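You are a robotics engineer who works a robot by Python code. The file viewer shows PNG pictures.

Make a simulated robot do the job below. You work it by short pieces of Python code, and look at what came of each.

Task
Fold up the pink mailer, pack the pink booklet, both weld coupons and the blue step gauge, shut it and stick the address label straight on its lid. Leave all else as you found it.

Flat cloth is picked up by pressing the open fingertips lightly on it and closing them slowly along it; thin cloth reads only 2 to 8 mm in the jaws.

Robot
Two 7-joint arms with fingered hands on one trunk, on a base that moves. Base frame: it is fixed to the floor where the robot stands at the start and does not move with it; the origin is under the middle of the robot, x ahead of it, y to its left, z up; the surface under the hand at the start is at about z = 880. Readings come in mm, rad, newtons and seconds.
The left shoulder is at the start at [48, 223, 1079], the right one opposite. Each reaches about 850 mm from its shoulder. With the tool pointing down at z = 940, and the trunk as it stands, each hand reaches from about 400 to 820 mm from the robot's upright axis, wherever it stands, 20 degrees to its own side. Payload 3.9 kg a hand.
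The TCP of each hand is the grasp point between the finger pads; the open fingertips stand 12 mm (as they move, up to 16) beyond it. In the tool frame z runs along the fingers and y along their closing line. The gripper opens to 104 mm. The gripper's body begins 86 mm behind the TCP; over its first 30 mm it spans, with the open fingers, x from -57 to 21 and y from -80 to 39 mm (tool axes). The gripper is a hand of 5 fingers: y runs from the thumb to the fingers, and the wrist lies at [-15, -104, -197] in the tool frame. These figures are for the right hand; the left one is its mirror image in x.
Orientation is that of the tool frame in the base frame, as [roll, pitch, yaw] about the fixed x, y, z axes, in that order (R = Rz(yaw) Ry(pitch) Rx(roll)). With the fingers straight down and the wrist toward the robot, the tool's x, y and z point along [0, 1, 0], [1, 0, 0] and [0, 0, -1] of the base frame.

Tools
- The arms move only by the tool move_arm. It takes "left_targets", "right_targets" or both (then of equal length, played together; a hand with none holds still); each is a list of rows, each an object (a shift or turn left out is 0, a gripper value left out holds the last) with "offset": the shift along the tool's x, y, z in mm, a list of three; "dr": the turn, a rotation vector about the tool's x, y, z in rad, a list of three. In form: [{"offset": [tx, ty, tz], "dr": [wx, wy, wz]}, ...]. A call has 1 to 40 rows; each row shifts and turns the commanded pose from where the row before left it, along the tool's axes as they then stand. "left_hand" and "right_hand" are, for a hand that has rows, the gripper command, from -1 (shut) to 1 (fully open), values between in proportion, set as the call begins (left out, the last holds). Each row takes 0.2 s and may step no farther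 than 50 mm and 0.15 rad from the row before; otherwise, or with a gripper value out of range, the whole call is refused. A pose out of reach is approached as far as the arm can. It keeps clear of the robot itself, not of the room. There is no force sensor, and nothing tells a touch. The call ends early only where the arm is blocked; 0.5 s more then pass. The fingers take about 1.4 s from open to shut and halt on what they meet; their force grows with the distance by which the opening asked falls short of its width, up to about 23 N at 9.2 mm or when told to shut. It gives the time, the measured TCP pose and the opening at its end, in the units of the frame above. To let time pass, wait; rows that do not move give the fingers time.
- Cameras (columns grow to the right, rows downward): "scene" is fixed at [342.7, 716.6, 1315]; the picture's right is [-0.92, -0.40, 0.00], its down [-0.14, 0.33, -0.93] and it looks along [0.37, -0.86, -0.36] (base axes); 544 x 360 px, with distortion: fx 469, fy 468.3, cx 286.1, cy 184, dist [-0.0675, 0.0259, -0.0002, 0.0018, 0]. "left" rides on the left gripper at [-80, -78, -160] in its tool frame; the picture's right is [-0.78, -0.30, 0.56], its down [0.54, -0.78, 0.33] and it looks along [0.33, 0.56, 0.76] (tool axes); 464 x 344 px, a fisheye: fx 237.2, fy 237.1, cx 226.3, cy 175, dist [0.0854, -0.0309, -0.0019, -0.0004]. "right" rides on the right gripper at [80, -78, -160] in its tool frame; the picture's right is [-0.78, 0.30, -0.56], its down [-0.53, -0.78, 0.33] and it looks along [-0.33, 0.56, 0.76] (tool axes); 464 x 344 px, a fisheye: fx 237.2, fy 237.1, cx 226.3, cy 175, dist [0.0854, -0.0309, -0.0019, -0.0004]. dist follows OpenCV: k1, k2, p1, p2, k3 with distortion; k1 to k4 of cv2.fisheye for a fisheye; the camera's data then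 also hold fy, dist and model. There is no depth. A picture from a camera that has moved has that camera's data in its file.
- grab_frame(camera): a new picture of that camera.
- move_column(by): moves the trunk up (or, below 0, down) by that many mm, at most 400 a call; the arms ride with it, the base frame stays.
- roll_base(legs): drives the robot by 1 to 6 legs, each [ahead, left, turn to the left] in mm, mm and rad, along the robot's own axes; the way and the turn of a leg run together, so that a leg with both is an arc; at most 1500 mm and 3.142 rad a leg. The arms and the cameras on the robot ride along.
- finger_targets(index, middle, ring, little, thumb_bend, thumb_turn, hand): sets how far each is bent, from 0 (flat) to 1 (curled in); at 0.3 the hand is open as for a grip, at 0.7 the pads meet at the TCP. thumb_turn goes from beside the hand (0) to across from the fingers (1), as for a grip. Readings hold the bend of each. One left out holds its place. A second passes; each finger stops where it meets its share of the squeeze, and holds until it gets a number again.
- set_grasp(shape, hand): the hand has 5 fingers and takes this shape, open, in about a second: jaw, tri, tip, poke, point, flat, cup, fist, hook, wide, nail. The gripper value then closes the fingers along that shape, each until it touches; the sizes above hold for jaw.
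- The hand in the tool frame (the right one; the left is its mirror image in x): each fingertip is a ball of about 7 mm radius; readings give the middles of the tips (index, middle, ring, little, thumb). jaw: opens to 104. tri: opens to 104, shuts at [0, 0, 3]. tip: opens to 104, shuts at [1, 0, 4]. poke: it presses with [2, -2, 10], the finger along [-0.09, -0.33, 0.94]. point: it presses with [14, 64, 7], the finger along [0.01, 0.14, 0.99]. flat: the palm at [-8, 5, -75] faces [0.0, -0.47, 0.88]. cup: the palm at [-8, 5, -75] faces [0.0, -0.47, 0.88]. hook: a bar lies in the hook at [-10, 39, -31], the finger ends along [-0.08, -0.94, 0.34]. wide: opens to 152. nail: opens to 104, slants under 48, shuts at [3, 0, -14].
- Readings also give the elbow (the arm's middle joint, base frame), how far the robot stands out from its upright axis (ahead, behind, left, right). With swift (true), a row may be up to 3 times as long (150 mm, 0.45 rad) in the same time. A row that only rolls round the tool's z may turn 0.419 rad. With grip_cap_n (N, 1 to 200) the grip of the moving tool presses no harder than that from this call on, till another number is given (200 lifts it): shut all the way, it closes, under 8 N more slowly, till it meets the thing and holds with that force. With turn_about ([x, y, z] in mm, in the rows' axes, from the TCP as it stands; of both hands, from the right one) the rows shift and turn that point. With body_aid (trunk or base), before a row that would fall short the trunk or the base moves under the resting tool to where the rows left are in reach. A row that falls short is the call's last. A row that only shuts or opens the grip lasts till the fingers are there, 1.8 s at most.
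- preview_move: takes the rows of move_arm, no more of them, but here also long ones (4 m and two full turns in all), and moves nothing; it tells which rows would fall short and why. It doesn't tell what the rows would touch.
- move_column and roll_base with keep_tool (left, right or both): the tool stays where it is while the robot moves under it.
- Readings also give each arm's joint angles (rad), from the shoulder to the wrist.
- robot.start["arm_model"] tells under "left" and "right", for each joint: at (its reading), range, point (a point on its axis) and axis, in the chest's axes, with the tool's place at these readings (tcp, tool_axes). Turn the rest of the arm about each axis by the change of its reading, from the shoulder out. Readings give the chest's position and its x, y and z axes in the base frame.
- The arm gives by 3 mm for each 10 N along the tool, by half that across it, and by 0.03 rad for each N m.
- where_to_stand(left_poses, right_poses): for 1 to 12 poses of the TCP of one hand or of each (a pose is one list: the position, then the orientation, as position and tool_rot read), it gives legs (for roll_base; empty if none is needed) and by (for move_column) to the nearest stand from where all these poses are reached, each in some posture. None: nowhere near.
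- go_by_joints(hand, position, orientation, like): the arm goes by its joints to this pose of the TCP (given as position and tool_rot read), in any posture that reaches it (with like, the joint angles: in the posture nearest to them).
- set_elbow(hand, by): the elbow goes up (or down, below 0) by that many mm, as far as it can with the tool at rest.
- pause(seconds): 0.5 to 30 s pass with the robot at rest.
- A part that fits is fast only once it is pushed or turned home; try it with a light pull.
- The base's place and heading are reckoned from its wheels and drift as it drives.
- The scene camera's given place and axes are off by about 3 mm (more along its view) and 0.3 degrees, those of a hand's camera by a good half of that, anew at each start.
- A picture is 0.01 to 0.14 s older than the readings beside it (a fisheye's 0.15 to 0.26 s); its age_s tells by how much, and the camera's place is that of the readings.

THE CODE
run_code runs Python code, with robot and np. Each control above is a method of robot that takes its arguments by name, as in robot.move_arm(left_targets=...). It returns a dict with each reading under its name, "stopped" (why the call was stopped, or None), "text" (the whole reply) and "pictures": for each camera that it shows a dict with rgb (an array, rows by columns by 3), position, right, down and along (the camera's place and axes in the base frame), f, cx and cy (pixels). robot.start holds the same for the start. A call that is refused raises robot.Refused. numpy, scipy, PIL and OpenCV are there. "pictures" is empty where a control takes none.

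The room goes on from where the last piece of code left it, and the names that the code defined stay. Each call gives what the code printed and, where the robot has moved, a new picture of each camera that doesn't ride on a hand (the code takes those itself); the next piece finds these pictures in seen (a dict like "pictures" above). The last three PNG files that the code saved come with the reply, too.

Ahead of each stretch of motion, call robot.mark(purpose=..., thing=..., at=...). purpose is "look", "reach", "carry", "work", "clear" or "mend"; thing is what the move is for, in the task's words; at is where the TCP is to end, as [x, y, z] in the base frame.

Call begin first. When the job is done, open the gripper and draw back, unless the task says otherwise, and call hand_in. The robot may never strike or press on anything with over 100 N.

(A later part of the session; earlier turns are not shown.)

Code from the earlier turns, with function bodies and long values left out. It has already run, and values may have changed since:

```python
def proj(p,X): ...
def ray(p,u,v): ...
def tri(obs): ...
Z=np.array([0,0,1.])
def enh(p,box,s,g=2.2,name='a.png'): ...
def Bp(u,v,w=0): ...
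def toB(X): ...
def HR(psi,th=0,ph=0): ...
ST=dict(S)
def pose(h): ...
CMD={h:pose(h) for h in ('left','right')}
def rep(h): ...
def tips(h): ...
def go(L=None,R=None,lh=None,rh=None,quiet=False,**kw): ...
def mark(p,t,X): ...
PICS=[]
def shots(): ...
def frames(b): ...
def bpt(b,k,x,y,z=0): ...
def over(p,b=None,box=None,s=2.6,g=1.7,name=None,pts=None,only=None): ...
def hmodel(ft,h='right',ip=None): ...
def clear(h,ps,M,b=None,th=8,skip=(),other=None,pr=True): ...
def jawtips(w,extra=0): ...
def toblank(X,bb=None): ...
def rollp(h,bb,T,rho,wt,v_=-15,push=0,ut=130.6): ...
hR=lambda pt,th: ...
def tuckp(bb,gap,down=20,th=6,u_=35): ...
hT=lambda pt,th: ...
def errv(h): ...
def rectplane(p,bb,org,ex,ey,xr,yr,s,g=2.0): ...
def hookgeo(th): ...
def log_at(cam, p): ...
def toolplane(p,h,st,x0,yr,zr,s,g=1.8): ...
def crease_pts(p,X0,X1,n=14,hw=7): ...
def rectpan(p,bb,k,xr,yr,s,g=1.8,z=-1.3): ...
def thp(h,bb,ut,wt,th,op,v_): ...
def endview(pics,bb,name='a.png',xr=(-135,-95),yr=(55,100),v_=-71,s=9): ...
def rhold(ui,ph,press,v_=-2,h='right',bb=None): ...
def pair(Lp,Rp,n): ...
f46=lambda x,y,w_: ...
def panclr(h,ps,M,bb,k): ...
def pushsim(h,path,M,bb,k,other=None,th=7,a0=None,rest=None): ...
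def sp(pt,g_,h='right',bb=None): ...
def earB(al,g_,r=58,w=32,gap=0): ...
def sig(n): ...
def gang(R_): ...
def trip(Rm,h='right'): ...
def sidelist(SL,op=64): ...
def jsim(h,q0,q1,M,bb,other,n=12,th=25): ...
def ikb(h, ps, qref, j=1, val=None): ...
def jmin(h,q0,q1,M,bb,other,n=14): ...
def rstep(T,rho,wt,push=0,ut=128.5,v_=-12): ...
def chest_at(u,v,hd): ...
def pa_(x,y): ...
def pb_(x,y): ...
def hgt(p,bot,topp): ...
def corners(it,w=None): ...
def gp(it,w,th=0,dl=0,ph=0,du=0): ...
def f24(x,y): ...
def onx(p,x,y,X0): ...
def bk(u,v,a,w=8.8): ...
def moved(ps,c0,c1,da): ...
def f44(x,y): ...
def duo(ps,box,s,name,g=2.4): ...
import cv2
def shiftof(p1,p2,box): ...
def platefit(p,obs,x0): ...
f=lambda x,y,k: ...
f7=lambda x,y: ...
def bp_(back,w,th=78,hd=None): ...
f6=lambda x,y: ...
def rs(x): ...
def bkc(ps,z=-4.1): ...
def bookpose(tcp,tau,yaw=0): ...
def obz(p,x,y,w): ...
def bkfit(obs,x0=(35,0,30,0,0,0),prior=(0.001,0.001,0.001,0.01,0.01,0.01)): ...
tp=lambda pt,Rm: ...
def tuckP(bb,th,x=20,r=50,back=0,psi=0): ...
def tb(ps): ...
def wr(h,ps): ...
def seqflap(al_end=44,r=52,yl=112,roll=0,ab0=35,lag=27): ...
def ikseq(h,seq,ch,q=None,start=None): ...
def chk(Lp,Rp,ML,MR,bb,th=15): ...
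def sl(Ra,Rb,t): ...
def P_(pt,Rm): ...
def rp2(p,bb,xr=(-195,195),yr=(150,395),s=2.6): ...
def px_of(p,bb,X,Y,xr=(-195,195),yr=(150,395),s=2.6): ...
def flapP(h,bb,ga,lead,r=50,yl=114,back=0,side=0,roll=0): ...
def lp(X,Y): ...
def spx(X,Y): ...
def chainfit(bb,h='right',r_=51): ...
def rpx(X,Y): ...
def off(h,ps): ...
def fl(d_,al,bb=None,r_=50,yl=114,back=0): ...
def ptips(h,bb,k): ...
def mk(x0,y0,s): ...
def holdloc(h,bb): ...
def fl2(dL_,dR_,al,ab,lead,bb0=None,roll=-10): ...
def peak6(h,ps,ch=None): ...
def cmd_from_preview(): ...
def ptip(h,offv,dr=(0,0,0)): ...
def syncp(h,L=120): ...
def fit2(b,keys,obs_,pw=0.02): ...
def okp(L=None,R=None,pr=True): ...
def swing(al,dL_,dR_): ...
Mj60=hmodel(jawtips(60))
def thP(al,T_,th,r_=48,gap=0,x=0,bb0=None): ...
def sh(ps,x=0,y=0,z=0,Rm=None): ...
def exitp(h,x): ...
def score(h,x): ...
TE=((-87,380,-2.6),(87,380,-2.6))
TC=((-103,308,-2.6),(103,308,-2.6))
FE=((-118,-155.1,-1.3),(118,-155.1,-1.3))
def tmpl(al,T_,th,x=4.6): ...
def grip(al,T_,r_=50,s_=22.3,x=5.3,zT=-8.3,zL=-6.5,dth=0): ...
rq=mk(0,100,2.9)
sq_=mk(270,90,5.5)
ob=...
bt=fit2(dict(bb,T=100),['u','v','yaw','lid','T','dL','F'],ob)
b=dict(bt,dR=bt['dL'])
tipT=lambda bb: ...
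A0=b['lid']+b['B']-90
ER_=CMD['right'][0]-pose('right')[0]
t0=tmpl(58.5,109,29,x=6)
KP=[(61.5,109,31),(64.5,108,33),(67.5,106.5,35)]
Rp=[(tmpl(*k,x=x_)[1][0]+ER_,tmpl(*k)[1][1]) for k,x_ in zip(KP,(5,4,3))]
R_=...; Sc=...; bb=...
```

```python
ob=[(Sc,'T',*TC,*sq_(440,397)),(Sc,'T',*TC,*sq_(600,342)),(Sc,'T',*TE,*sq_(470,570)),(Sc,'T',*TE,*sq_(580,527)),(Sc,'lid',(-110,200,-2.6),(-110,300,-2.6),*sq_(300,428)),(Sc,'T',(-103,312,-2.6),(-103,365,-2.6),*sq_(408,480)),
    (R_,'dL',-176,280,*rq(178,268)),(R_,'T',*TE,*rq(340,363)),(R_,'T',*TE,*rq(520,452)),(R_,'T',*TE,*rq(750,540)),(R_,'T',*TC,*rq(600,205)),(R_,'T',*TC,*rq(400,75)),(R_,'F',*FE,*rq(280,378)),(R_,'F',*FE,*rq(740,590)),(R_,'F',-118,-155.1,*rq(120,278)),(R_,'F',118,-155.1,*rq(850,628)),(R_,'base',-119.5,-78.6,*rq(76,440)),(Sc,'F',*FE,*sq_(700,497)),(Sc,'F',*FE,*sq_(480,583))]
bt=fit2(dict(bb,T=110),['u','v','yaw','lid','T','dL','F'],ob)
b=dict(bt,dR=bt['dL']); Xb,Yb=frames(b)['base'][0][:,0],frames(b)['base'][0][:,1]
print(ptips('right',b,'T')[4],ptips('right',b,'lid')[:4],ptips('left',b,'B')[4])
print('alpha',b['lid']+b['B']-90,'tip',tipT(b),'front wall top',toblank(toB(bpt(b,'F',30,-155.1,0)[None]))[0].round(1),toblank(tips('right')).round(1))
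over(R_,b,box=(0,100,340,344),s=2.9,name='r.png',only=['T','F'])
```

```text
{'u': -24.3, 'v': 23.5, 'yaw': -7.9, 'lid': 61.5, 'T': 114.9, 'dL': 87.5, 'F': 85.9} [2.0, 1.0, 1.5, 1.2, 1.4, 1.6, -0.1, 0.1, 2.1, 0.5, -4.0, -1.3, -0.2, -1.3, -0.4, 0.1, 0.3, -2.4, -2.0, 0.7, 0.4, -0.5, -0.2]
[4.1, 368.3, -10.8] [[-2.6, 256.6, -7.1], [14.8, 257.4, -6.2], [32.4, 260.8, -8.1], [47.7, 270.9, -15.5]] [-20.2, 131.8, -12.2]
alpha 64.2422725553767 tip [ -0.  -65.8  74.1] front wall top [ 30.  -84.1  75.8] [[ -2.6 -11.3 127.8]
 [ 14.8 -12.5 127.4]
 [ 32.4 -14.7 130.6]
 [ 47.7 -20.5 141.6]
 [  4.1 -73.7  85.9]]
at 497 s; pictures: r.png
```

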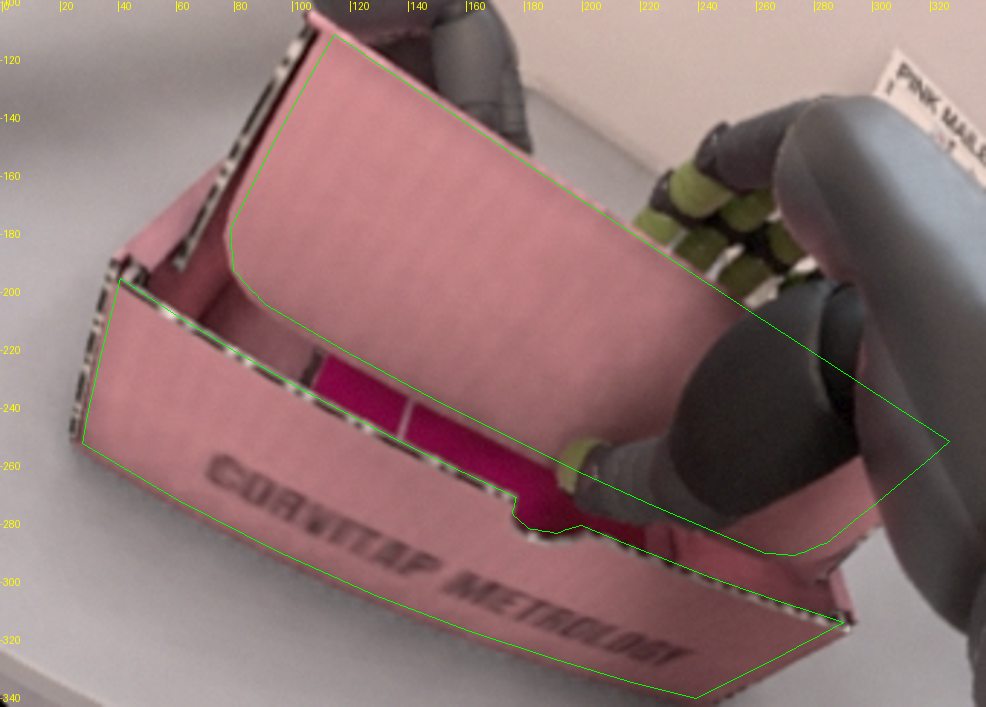

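```python
FT=np.array(ST['right_fingertips']); ER_=CMD['right'][0]-pose('right')[0]
def press(al,th,loc,yl=100,z=-7.0,x=14):
    bb=dict(b); bb['lid']=al+90-bb['B']; Rm=HR(bb['yaw'],th)
    return bb,(bpt(bb,'lid',x,157.6+yl,z)-Rm@loc+ER_,Rm)
R1=[press(al,th,FT[1],yl)[1] for al,th,yl in [(67,30,100),(70,24.5,101),(73,19,103)]]
F88=jawtips(88)[1]; Mj88=hmodel(jawtips(88))
R2=[press(al,th,loc,yl)[1] for al,th,yl,loc in [(75,15,105,jawtips(70)[1]),(77,13,106,jawtips(82)[1]),(80,12,107,F88),(84,12,107,F88),(87.5,12,107,F88)]]
for p in R1: print(tb(p),toblank(toB((p[0]+p[1]@FT[4])[None])).round(),[c for c in clear('right',p,Mj60,b,12) if c[0]=='F'])
for p in R2: print(tb(p),toblank(toB((p[0]+p[1]@jawtips(88)[4])[None])).round(),[c for c in clear('right',p,Mj88,b,20) if c[0]=='F'])
if okp(None,R1+R2):
    mark('work','mailer lid',R2[-1][0])
    r=go(None,R1)
    S=shots(); L_,R_,Sc=S['left'],S['right'],S['scene']
    over(Sc,b,box=(270,110,440,240),s=5.5,name='s.png',only=[' '])
    over(R_,b,box=(0,100,340,344),s=2.9,name='r.png',only=[' '])
    print(toblank(tips('right')).round(1))
```

```text
[  1. -50. 107.] [[  2. -80.  86.]] ['F/tt 3', 'F/th 9']
[  1. -54. 106.] [[  2. -86.  88.]] ['F/tt 4', 'F/th 12']
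[  1. -59. 106.] [[  2. -93.  91.]] ['F/tt 7']
[  1. -68. 107.] [[   1. -117.   90.]] []
[  1. -76. 103.] [[   1. -125.   87.]] []
[  1. -81.  97.] [[   1. -131.   83.]] []
[  1. -83.  90.] [[   1. -133.   76.]] []
[  1. -83.  84.] [[   1. -134.   69.]] []
8 rows: every row is in reach
right tcp [-30.2 -34.8 106.4] err [1.  0.3 0.9] rot err 0.002 w 59.9 q [ 1.75  0.35 -1.41  2.06  0.7  -1.78  1.55] elb [ 262. -215.  214.]
[[ -3.7 -22.1 114.4]
 [ 13.  -20.8 115.6]
 [ 30.7 -22.8 118.4]
 [ 46.2 -25.3 130.5]
 [  2.2 -92.7  91.9]]
at 498 s; pictures: scene, s.png, r.png
```

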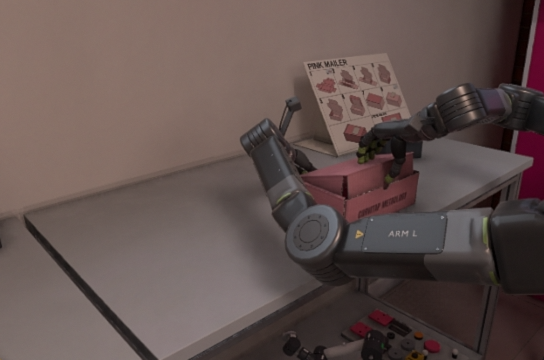

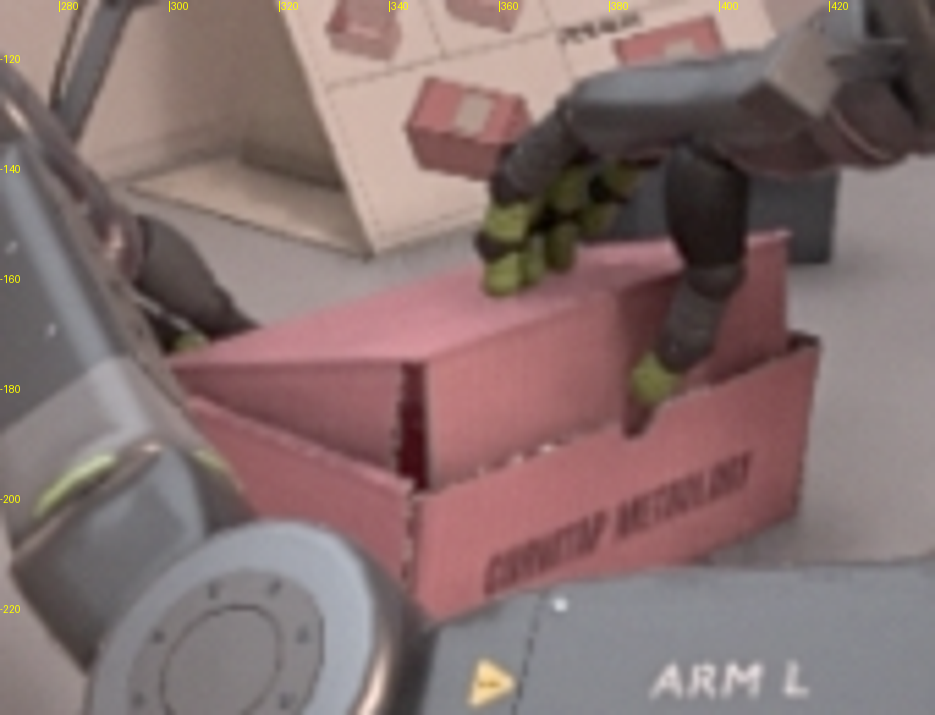

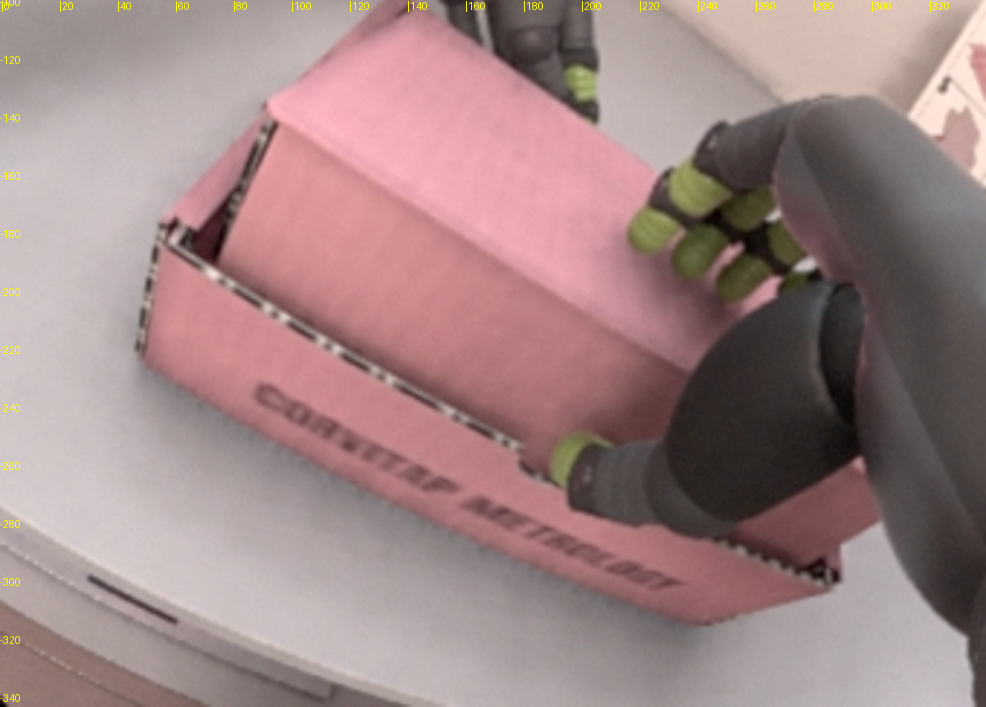

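```python
r=go(None,R2,rh=88/52-1)
S=shots(); L_,R_,Sc=S['left'],S['right'],S['scene']
over(Sc,b,box=(270,110,440,240),s=5.5,name='s.png',only=[' '])
over(R_,b,box=(0,60,340,344),s=2.9,name='r.png',only=[' '])
enh(L_,(100,120,464,344),2.7,2.0,'l.png')
print(toblank(tips('right')).round(1))
```

```text
right tcp [-33.1 -58.4  85.7] err [1.6 0.9 2.1] rot err 0.006 w 88.5 q [ 1.71  0.35 -1.39  2.07  0.79 -1.81  1.56] elb [ 256. -215.  209.]
[[  -4.6  -32.5   92.4]
 [  13.1  -29.5   93.1]
 [  30.2  -30.8   96.8]
 [  45.3  -36.1  112.5]
 [   2.8 -132.6   71.3]]
at 500 s; pictures: scene, s.png, r.png, l.png
```

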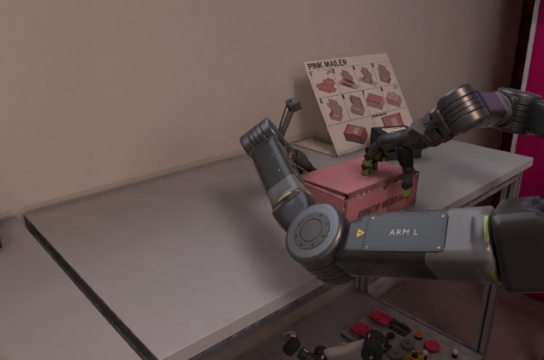

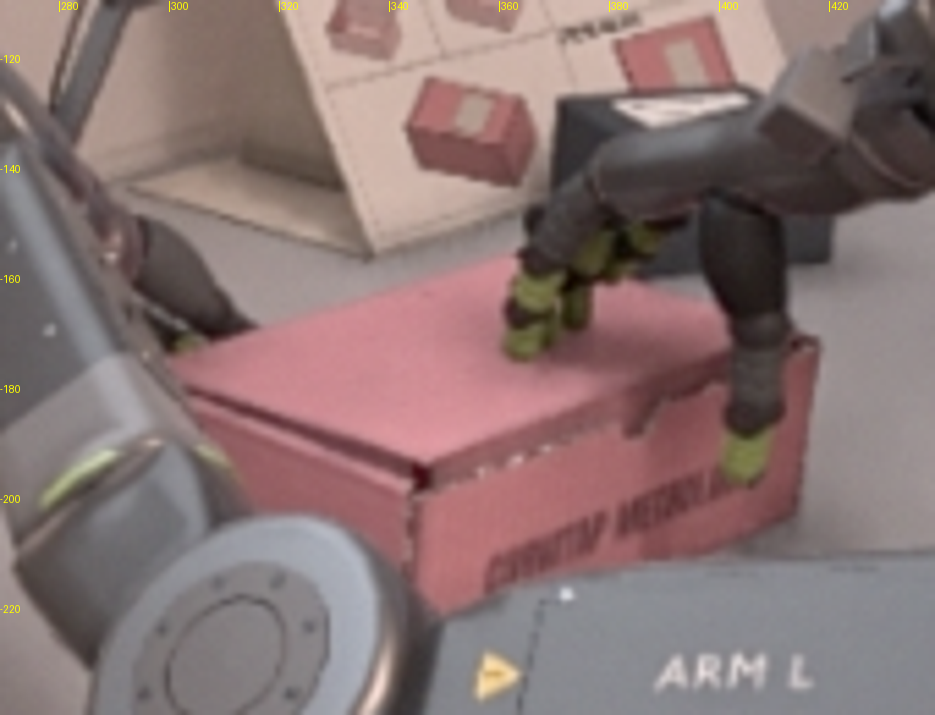

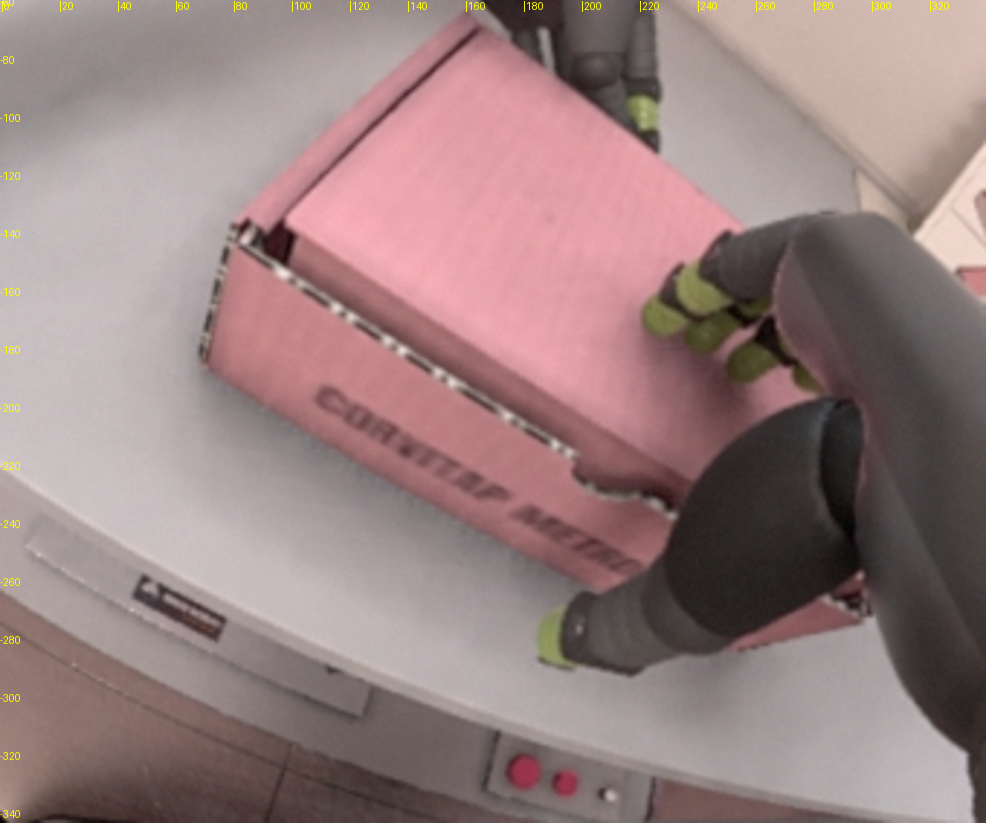

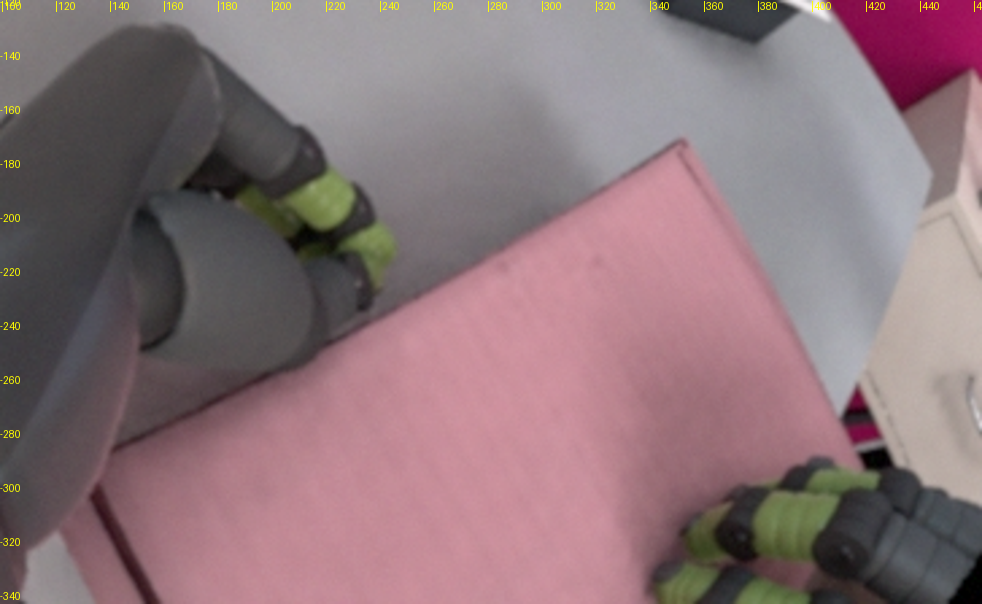

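```python
c0=CMD['right']
r=go(None,[sh(c0,0,0,-4),sh(c0,0,0,-7),sh(c0,0,0,-9)])
S=shots(); L_,R_,Sc=S['left'],S['right'],S['scene']
over(Sc,b,box=(270,110,440,240),s=5.5,name='s.png',only=[' '])
over(R_,b,box=(40,50,320,300),s=3.4,name='r.png',only=[' '])
print(toblank(tips('right')).round(1))
```

```text
right tcp [-33.3 -58.9  77.5] err [1.3 0.4 2.9] rot err 0.009 w 87.2 q [ 1.69  0.35 -1.4   2.08  0.77 -1.8   1.57] elb [ 259. -214.  202.]
[[  -4.2  -31.7   85. ]
 [  13.7  -32.5   84.9]
 [  30.2  -31.5   88.8]
 [  45.2  -36.9  104.6]
 [   2.4 -133.    62.8]]
at 501 s; pictures: scene, s.png, r.png
```

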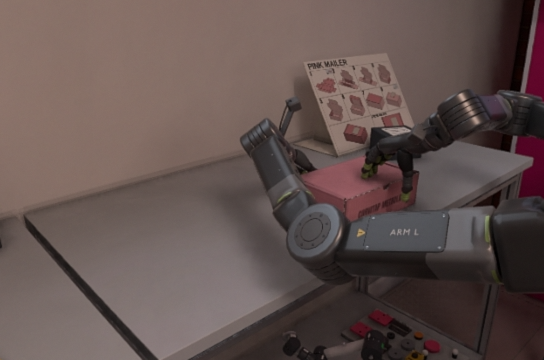

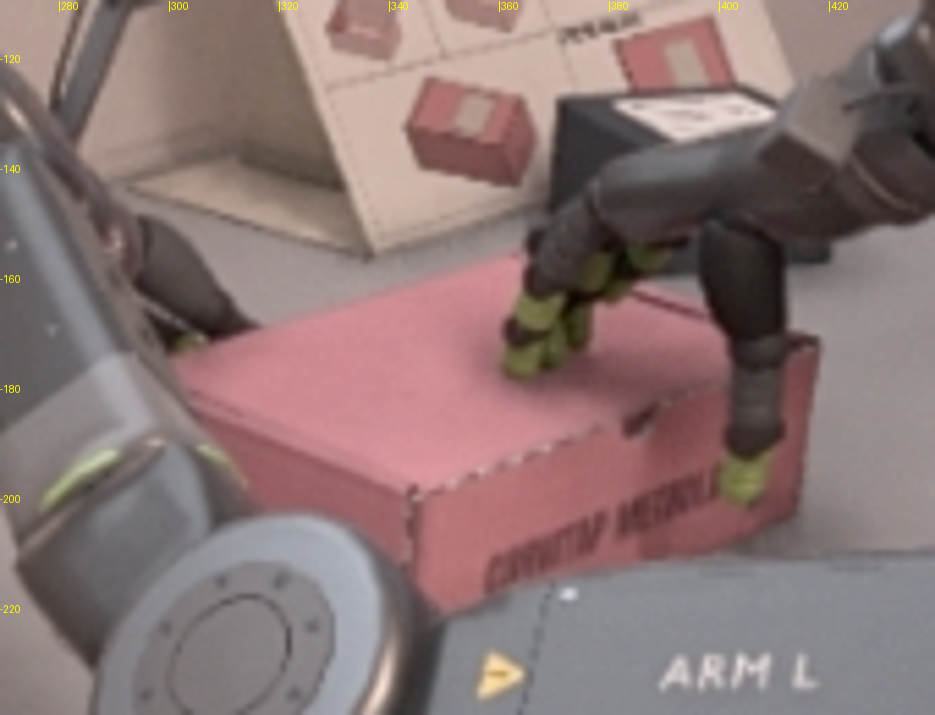

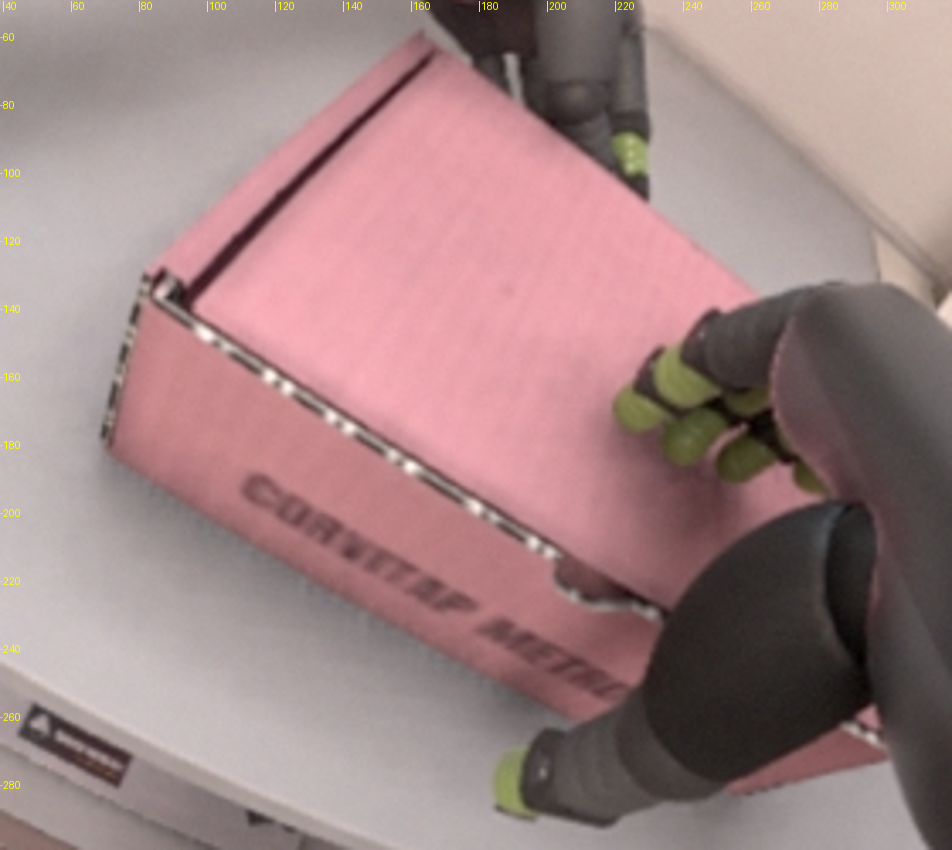

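```python
mark('clear','mailer lid',sh(c0,0,0,45)[0])
r=go(None,[sh(c0,0,0,-4),sh(c0,0,0,4),sh(c0,3,0,20),sh(c0,10,0,45)])
S=shots(); L_,R_,Sc=S['left'],S['right'],S['scene']
over(Sc,b,box=(270,110,440,240),s=5.5,name='s.png',only=[' '])
over(R_,b,box=(40,80,320,330),s=3.4,name='r.png',only=[' '])
```

```text
right tcp [-25.2 -60.3 128.9] err [-0.5  0.4  0.3] rot err 0.006 w 87.9 q [ 1.85  0.37 -1.36  2.05  0.94 -1.8   1.55] elb [ 268. -218.  247.]
at 503 s; pictures: scene, s.png, r.png
```

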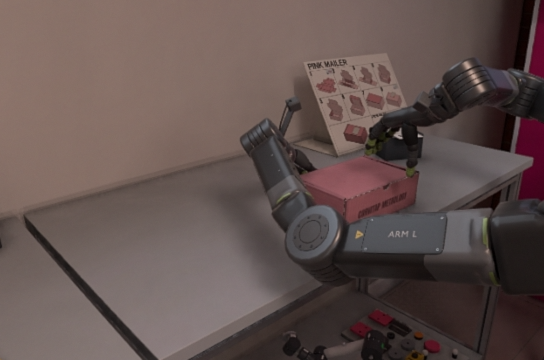

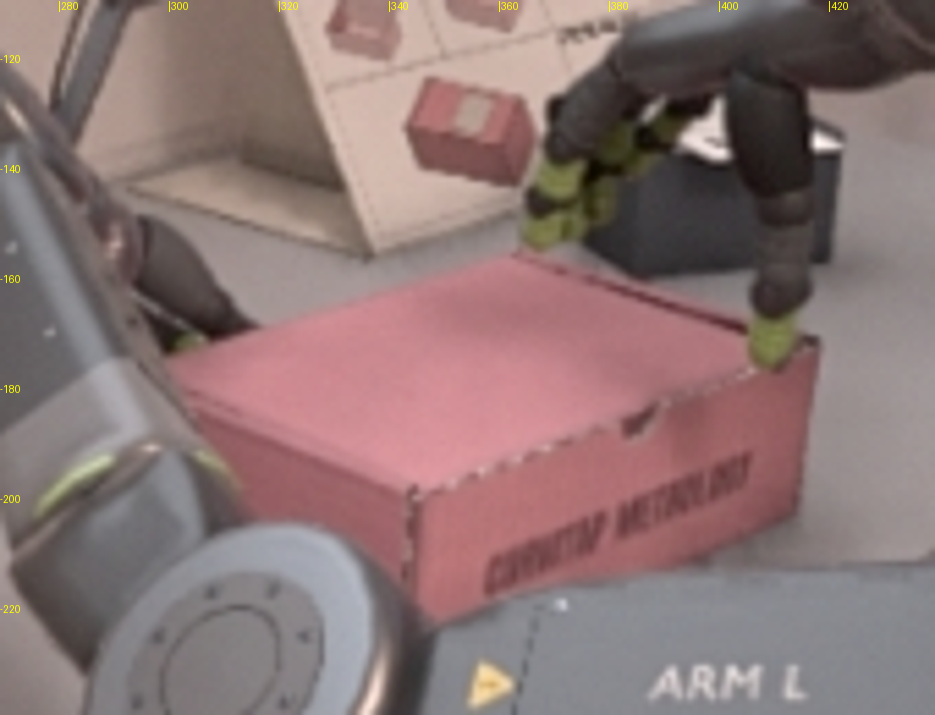

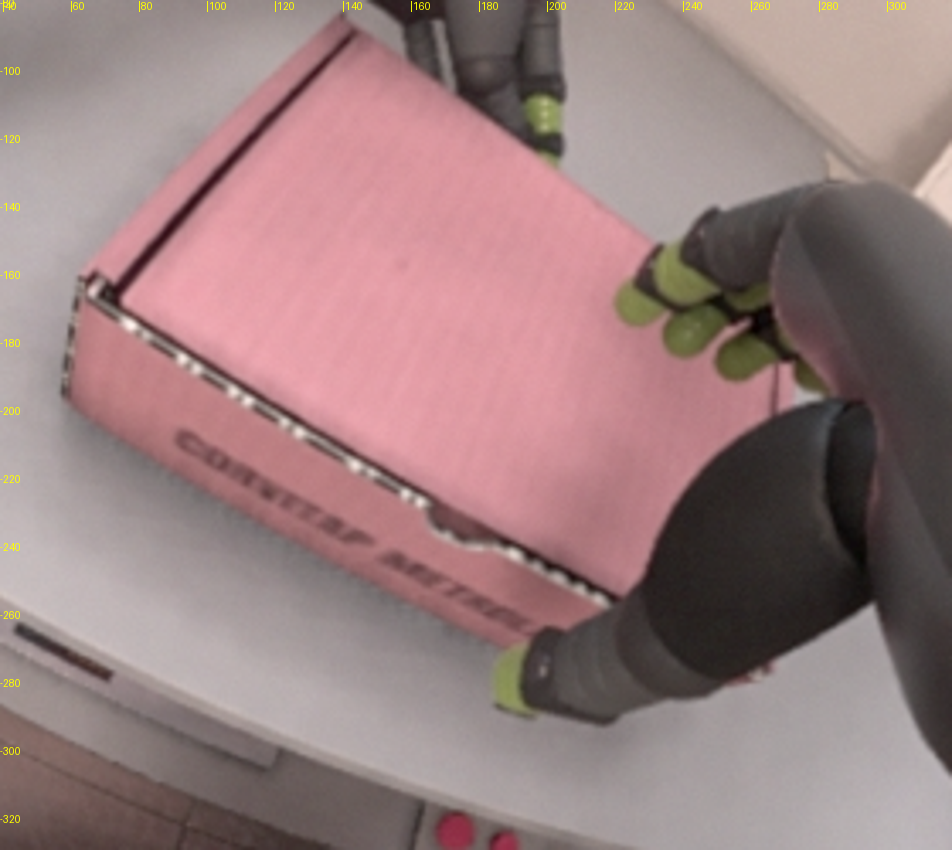

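```python
LC=Bp(371,125,73)
cand=[]
for i,p in enumerate(PICS):
    if p['name']=='scene': continue
    uv=proj(p,LC)[0]; d=np.linalg.norm(p['position']-LC); v=(LC-p['position'])/d
    if 20<uv[0]<444 and 15<uv[1]<330 and v@np.array(p['along'])>0.3: cand.append((round(d),i,p['name'],uv.round().tolist(),toB(p['position']).round().tolist()))
cand.sort(); print(len(PICS))
for c in cand[:30]: print(c)
```

```text
381
(309, 170, 'right', [368.0, 122.0], [221.0, -115.0, 198.0])
(366, 329, 'right', [381.0, 246.0], [244.0, -71.0, 354.0])
(390, 186, 'right', [400.0, 53.0], [291.0, -188.0, 291.0])
(424, 173, 'right', [439.0, 108.0], [78.0, -146.0, 216.0])
(427, 176, 'right', [441.0, 96.0], [60.0, -130.0, 218.0])
(431, 177, 'right', [441.0, 95.0], [52.0, -126.0, 218.0])
(440, 332, 'right', [325.0, 130.0], [99.0, -96.0, 339.0])
(470, 350, 'right', [235.0, 110.0], [94.0, -196.0, 276.0])
(480, 341, 'right', [284.0, 108.0], [42.0, -135.0, 307.0])
(482, 335, 'right', [266.0, 112.0], [30.0, -91.0, 338.0])
(483, 277, 'left', [103.0, 89.0], [-69.0, -40.0, 182.0])
(484, 271, 'left', [100.0, 90.0], [-71.0, -44.0, 172.0])
(489, 338, 'right', [260.0, 106.0], [28.0, -121.0, 320.0])
(490, 270, 'left', [105.0, 96.0], [-72.0, -49.0, 187.0])
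(492, 344, 'right', [273.0, 106.0], [31.0, -165.0, 279.0])
(493, 347, 'right', [264.0, 94.0], [32.0, -195.0, 234.0])
(509, 22, 'left', [325.0, 36.0], [-38.0, -165.0, 165.0])
(516, 355, 'left', [384.0, 102.0], [-122.0, 115.0, 225.0])
(516, 358, 'left', [384.0, 102.0], [-121.0, 115.0, 226.0])
(517, 361, 'left', [382.0, 100.0], [-122.0, 109.0, 227.0])
(517, 364, 'left', [382.0, 100.0], [-123.0, 109.0, 226.0])
(517, 367, 'left', [381.0, 100.0], [-122.0, 109.0, 226.0])
(517, 370, 'left', [382.0, 100.0], [-122.0, 109.0, 226.0])
(517, 373, 'left', [382.0, 100.0], [-122.0, 109.0, 226.0])
(517, 376, 'left', [382.0, 100.0], [-123.0, 108.0, 226.0])
(517, 379, 'left', [382.0, 100.0], [-122.0, 109.0, 226.0])
(520, 253, 'left', [131.0, 114.0], [-77.0, -57.0, 263.0])
(520, 352, 'left', [387.0, 106.0], [-125.0, 125.0, 229.0])
(530, 25, 'left', [298.0, 29.0], [-29.0, -207.0, 176.0])
(532, 28, 'left', [320.0, 32.0], [-31.0, -211.0, 168.0])
at 503 s; pictures: none, as the robot has not moved
```

```python
def zoomat(i,X,w,s,g=1.25):
    p=PICS[i]; u,v=proj(p,X)[0]; box=(int(u-w),int(v-w),int(u+w),int(v+w)); print(i,box,s); return enh(p,box,s,g,None),box
ims=[zoomat(i,LC,w,s) for i,w,s in [(170,60,8),(332,50,9.6),(376,50,9.6)]]
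for n,(im,bx) in zip('abc',ims): im.save(n+'.png')
```

```text
170 (307, 61, 427, 181) 8
332 (275, 79, 375, 179) 9.6
376 (331, 49, 431, 149) 9.6
at 503 s; pictures: a.png, b.png, c.png
```

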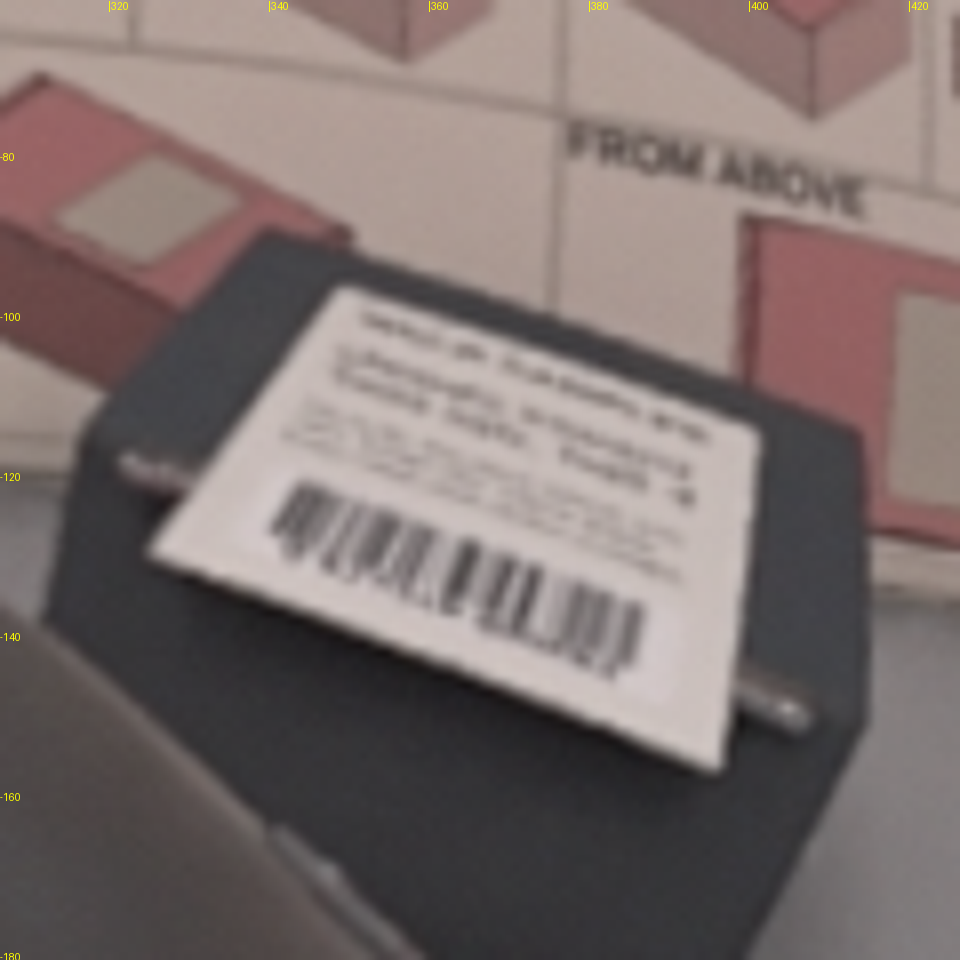

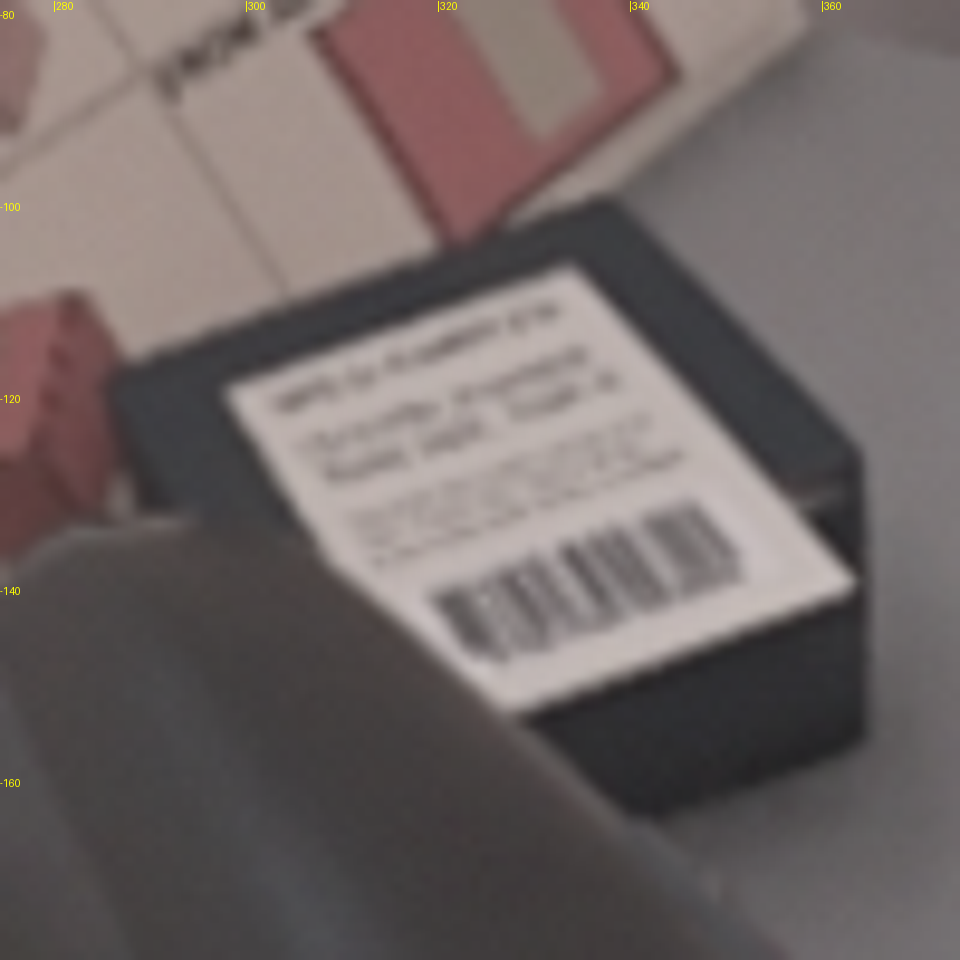

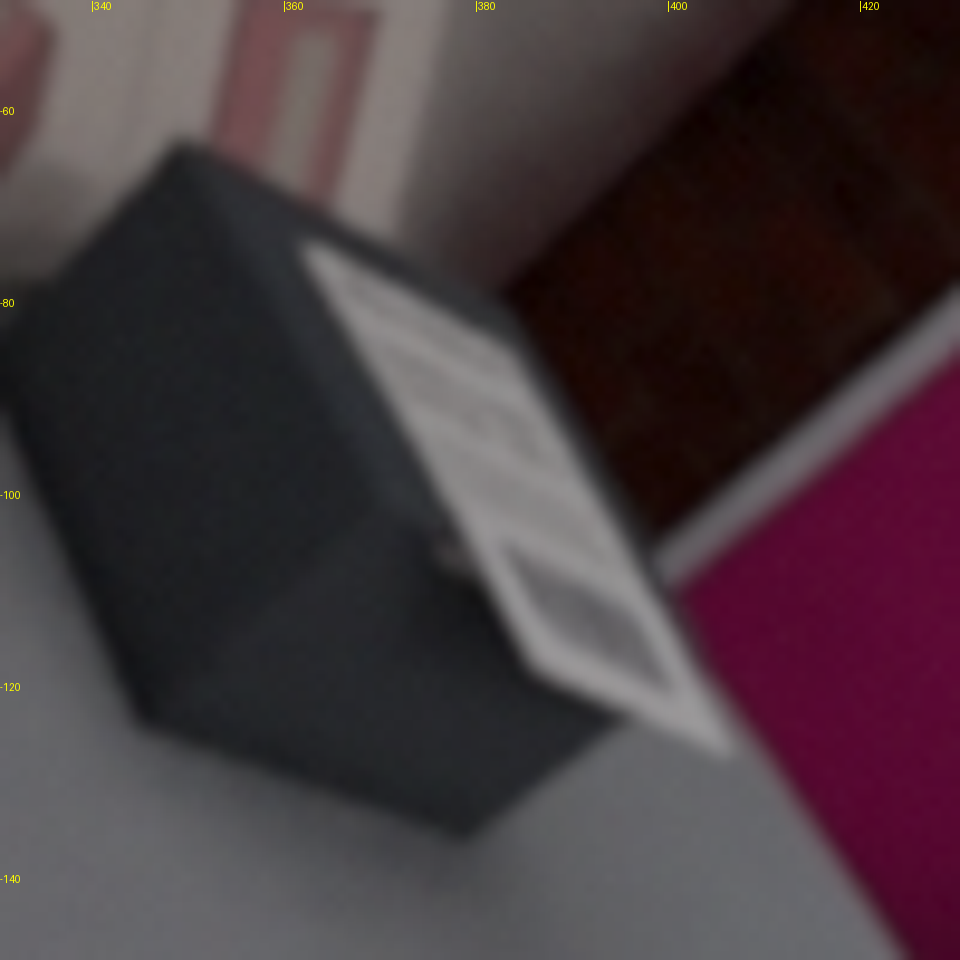

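```python
fa=mk(307,61,8); fb=mk(275,79,9.6); fc=mk(331,49,9.6); A_,B_,C_=PICS[170],PICS[332],PICS[376]
T3={}
for nm,o in {'nearL':[(A_,*fa(147,550)),(C_,*fc(532,667))],'nearR':[(A_,*fa(722,773)),(B_,*fb(858,583)),(C_,*fc(738,757))],'farL':[(A_,*fa(342,285)),(B_,*fb(224,390)),(C_,*fc(299,238))],'farR':[(A_,*fa(762,430)),(B_,*fb(571,263)),(C_,*fc(515,352))],
 'rodL':[(A_,*fa(122,465)),(C_,*fc(442,548))],'rodR':[(A_,*fa(808,718)),(B_,*fb(838,488))],'dTFR':[(A_,*fa(870,718)),(B_,*fb(862,450))],'dTFL':[(A_,*fa(85,435)),(C_,*fc(385,505))],'dTBL':[(A_,*fa(268,228)),(B_,*fb(105,378)),(C_,*fc(180,138))],'dBFL':[(A_,*fa(42,625)),(C_,*fc(140,725))],'dBFR':[(B_,*fb(866,738)),(C_,*fc(465,840))]}.items():
    X,res=tri(o); T3[nm]=toB(X); print(nm,toB(X).round(1),[x.tolist() for x in res])
print(np.linalg.norm(T3['nearL']-T3['nearR']),np.linalg.norm(T3['farL']-T3['farR']),np.linalg.norm(T3['nearL']-T3['farL']),np.linalg.norm(T3['nearR']-T3['farR']))
sc=[p for p in PICS if p['name']=='scene']
enh(PICS[321] if PICS[321]['name']=='scene' else sc[-18],(365,115,430,165),14,1.4,'s.png')
im,bx=zoomat(332,Bp(400,285,60),75,6.4,1.5); im.save('a.png')
im,bx=zoomat(170,Bp(430,285,60),65,7,1.5); im.save('b.png')
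```

```text
nearL [305.8  94.   77.3] [[0.2, -0.6], [-0.2, 0.3]]
nearR [371.   51.   77.8] [[1.5, -0.8], [-0.8, 0.2], [-0.2, 0.7]]
farL [370.5 188.7  78.1] [[0.9, -0.3], [-0.7, 0.3], [0.0, 0.4]]
farR [433.5 145.9  79. ] [[1.0, -0.6], [-0.6, 0.2], [-0.2, 0.5]]
rodL [310.1 120.6  76.3] [[0.4, -1.1], [-0.4, 0.7]]
rodR [393.5  65.6  76. ] [[0.9, -0.3], [-0.3, 0.5]]
dTFR [405.2  66.8  75.9] [[0.8, -0.3], [-0.3, 0.5]]
dTFL [308.2 133.3  74. ] [[0.3, -0.9], [-0.3, 0.6]]
dTBL [368.1 220.5  75.1] [[0.7, 0.1], [-0.9, -0.0], [0.1, 0.5]]
dBFL [305.8 138.5  21.5] [[-4.7, 9.3], [3.2, -6.5]]
dBFR [410.2  69.2   2. ] [[-0.1, -0.1], [-0.0, 0.1]]
78.12765231556037 76.16358495850852 114.60508632567826 113.5866397759264
332 (199, 34, 349, 184) 6.4
170 (293, 21, 423, 151) 7
at 503 s; pictures: s.png, a.png, b.png
```

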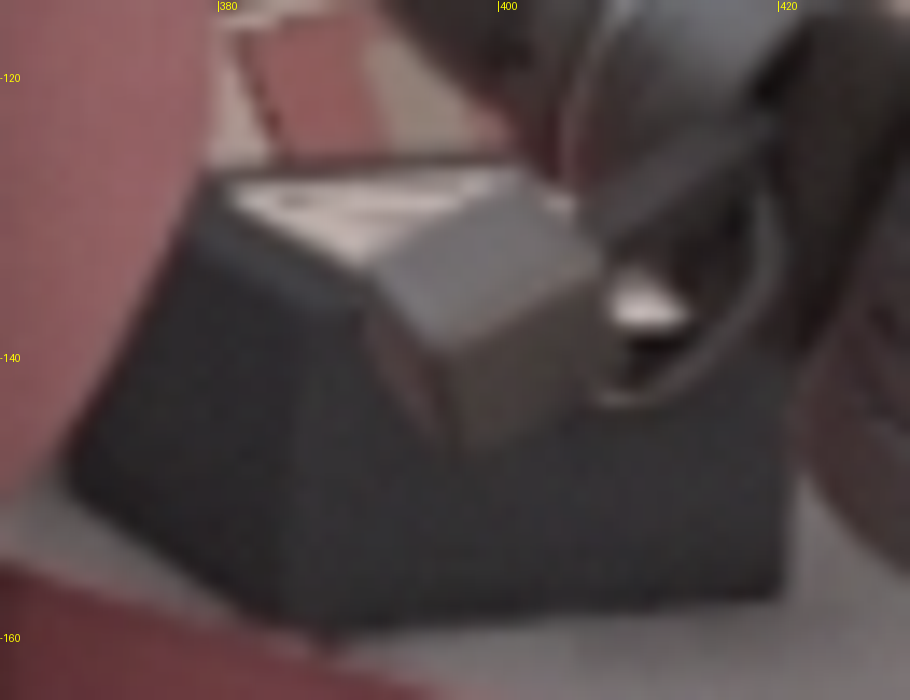

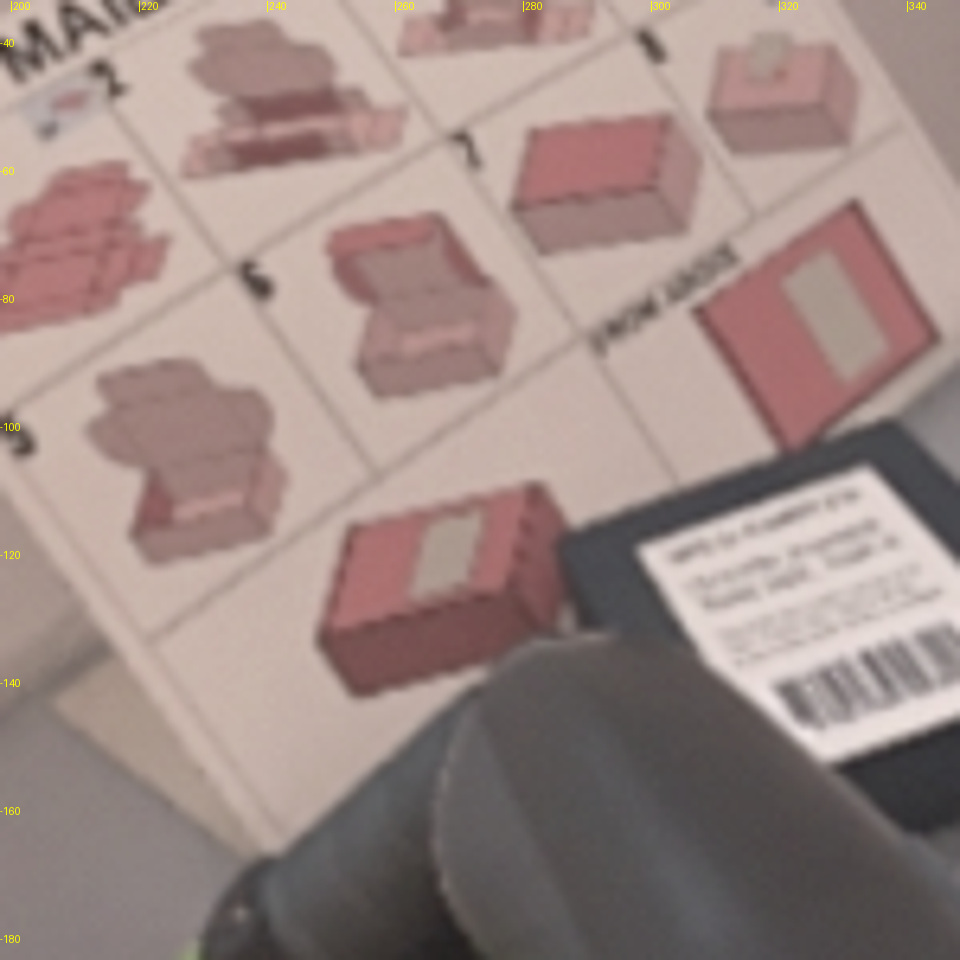

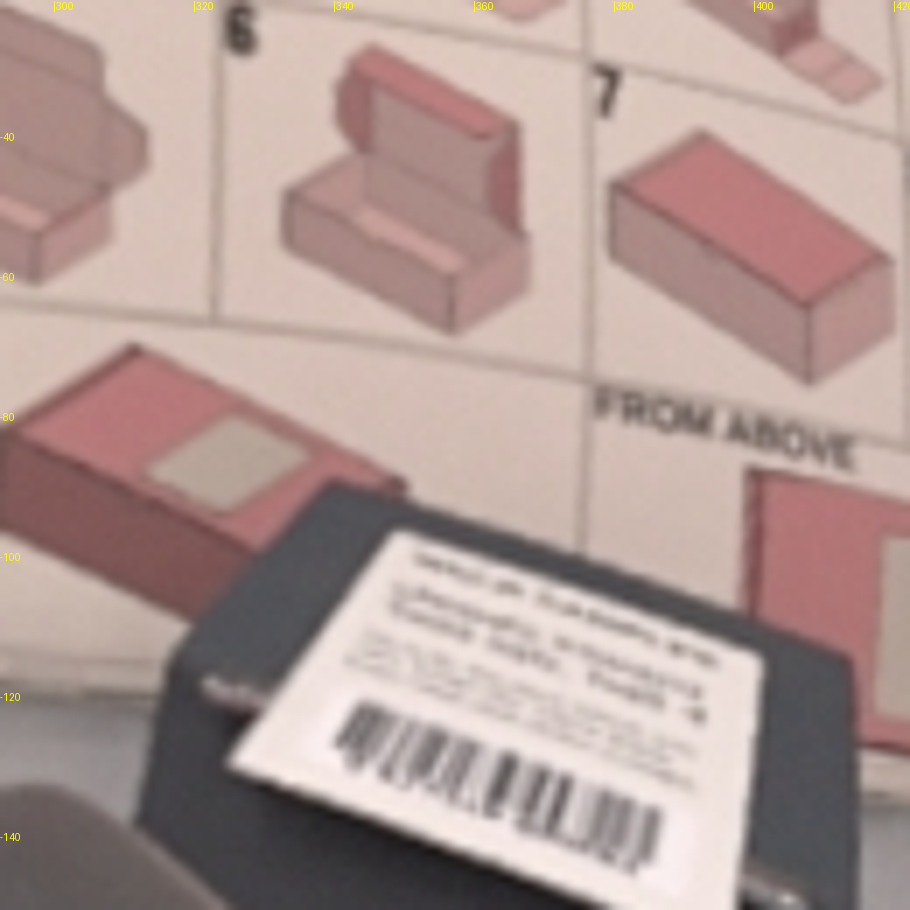

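```python
p=PICS[332]; f_=mk(199,34,6.4)
def nrm(p,X,Y):
    d=ray(p,*f_(X,Y)); a=ray(p,*f_(820,320)); e1=np.cross(a,Z); e1/=np.linalg.norm(e1); e2=np.cross(a,e1); return [d@e1/(d@a),d@e2/(d@a)]
Hm=cv2.getPerspectiveTransform(np.float32([nrm(p,*c) for c in [(692,310),(858,198),(942,340),(790,457)]]),np.float32([(-121,81),(121,81),(121,-81),(-121,-81)]))
print(cv2.perspectiveTransform(np.float32([[nrm(p,*c) for c in [(779,285),(832,249),(889,352),(845,386)]]]),Hm)[0].round())
rq=mk(40,80,3.4); sq_=mk(270,110,5.5)
SLo=((-205,-76,-2.6),(-205,76,-2.6))
ob=[(R_,'F',*FE,*rq(230,390)),(R_,'F',*FE,*rq(560,578)),(R_,'F',-118,-155.1,*rq(84,290)),(R_,'base',-119.5,-78.6,*rq(64,400)),(R_,'lid',(-109,160,-2.6),(-109,305,-2.6),*rq(240,157)),(R_,'lid',(-109,160,-2.6),(-109,305,-2.6),*rq(330,60)),(R_,'lid',(-108,157,-2.6),(108,157,-2.6),*rq(500,130)),(R_,'lid',(-108,157,-2.6),(108,157,-2.6),*rq(640,232)),(R_,'lid',(110,160,-2.6),(110,305,-2.6),*rq(776,390)),(R_,'F',0,-145.1,*rq(468,547)),
    (Sc,'F',*FE,*sq_(700,388)),(Sc,'F',*FE,*sq_(480,473)),(Sc,'lid',(-108,157,-2.6),(108,157,-2.6),*sq_(400,292)),(Sc,'base',119.5,-78.6,*sq_(795,515))]
bt=fit2(dict(b,lid=89,T=85),['u','v','yaw','lid','F','w'],ob)
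over(R_,bt,box=(40,80,320,330),s=3.4,name='r.png',only=['lid','F','sL','sR'])
over(L_,bt,box=(100,120,464,344),s=2.7,name='l.png',only=['lid','F','sL','sR'])
over(Sc,bt,box=(270,110,440,240),s=5.5,name='s.png',only=['lid','F','sL','sR'])
```

```text
[[-22.  55.]
 [ 57.  55.]
 [ 51. -58.]
 [-20. -59.]]
{'u': -27.1, 'v': 17.8, 'yaw': -7.9, 'lid': 87.9, 'F': 89.0, 'w': 1.7} [-0.7, -0.3, 0.9, 1.4, 0.1, 2.8, 1.0, 1.3, 1.7, 1.4, 1.5, -5.2, -3.6, 0.2, 0.3, 2.2, 0.7, -0.8]
at 503 s; pictures: r.png, l.png, s.png
```

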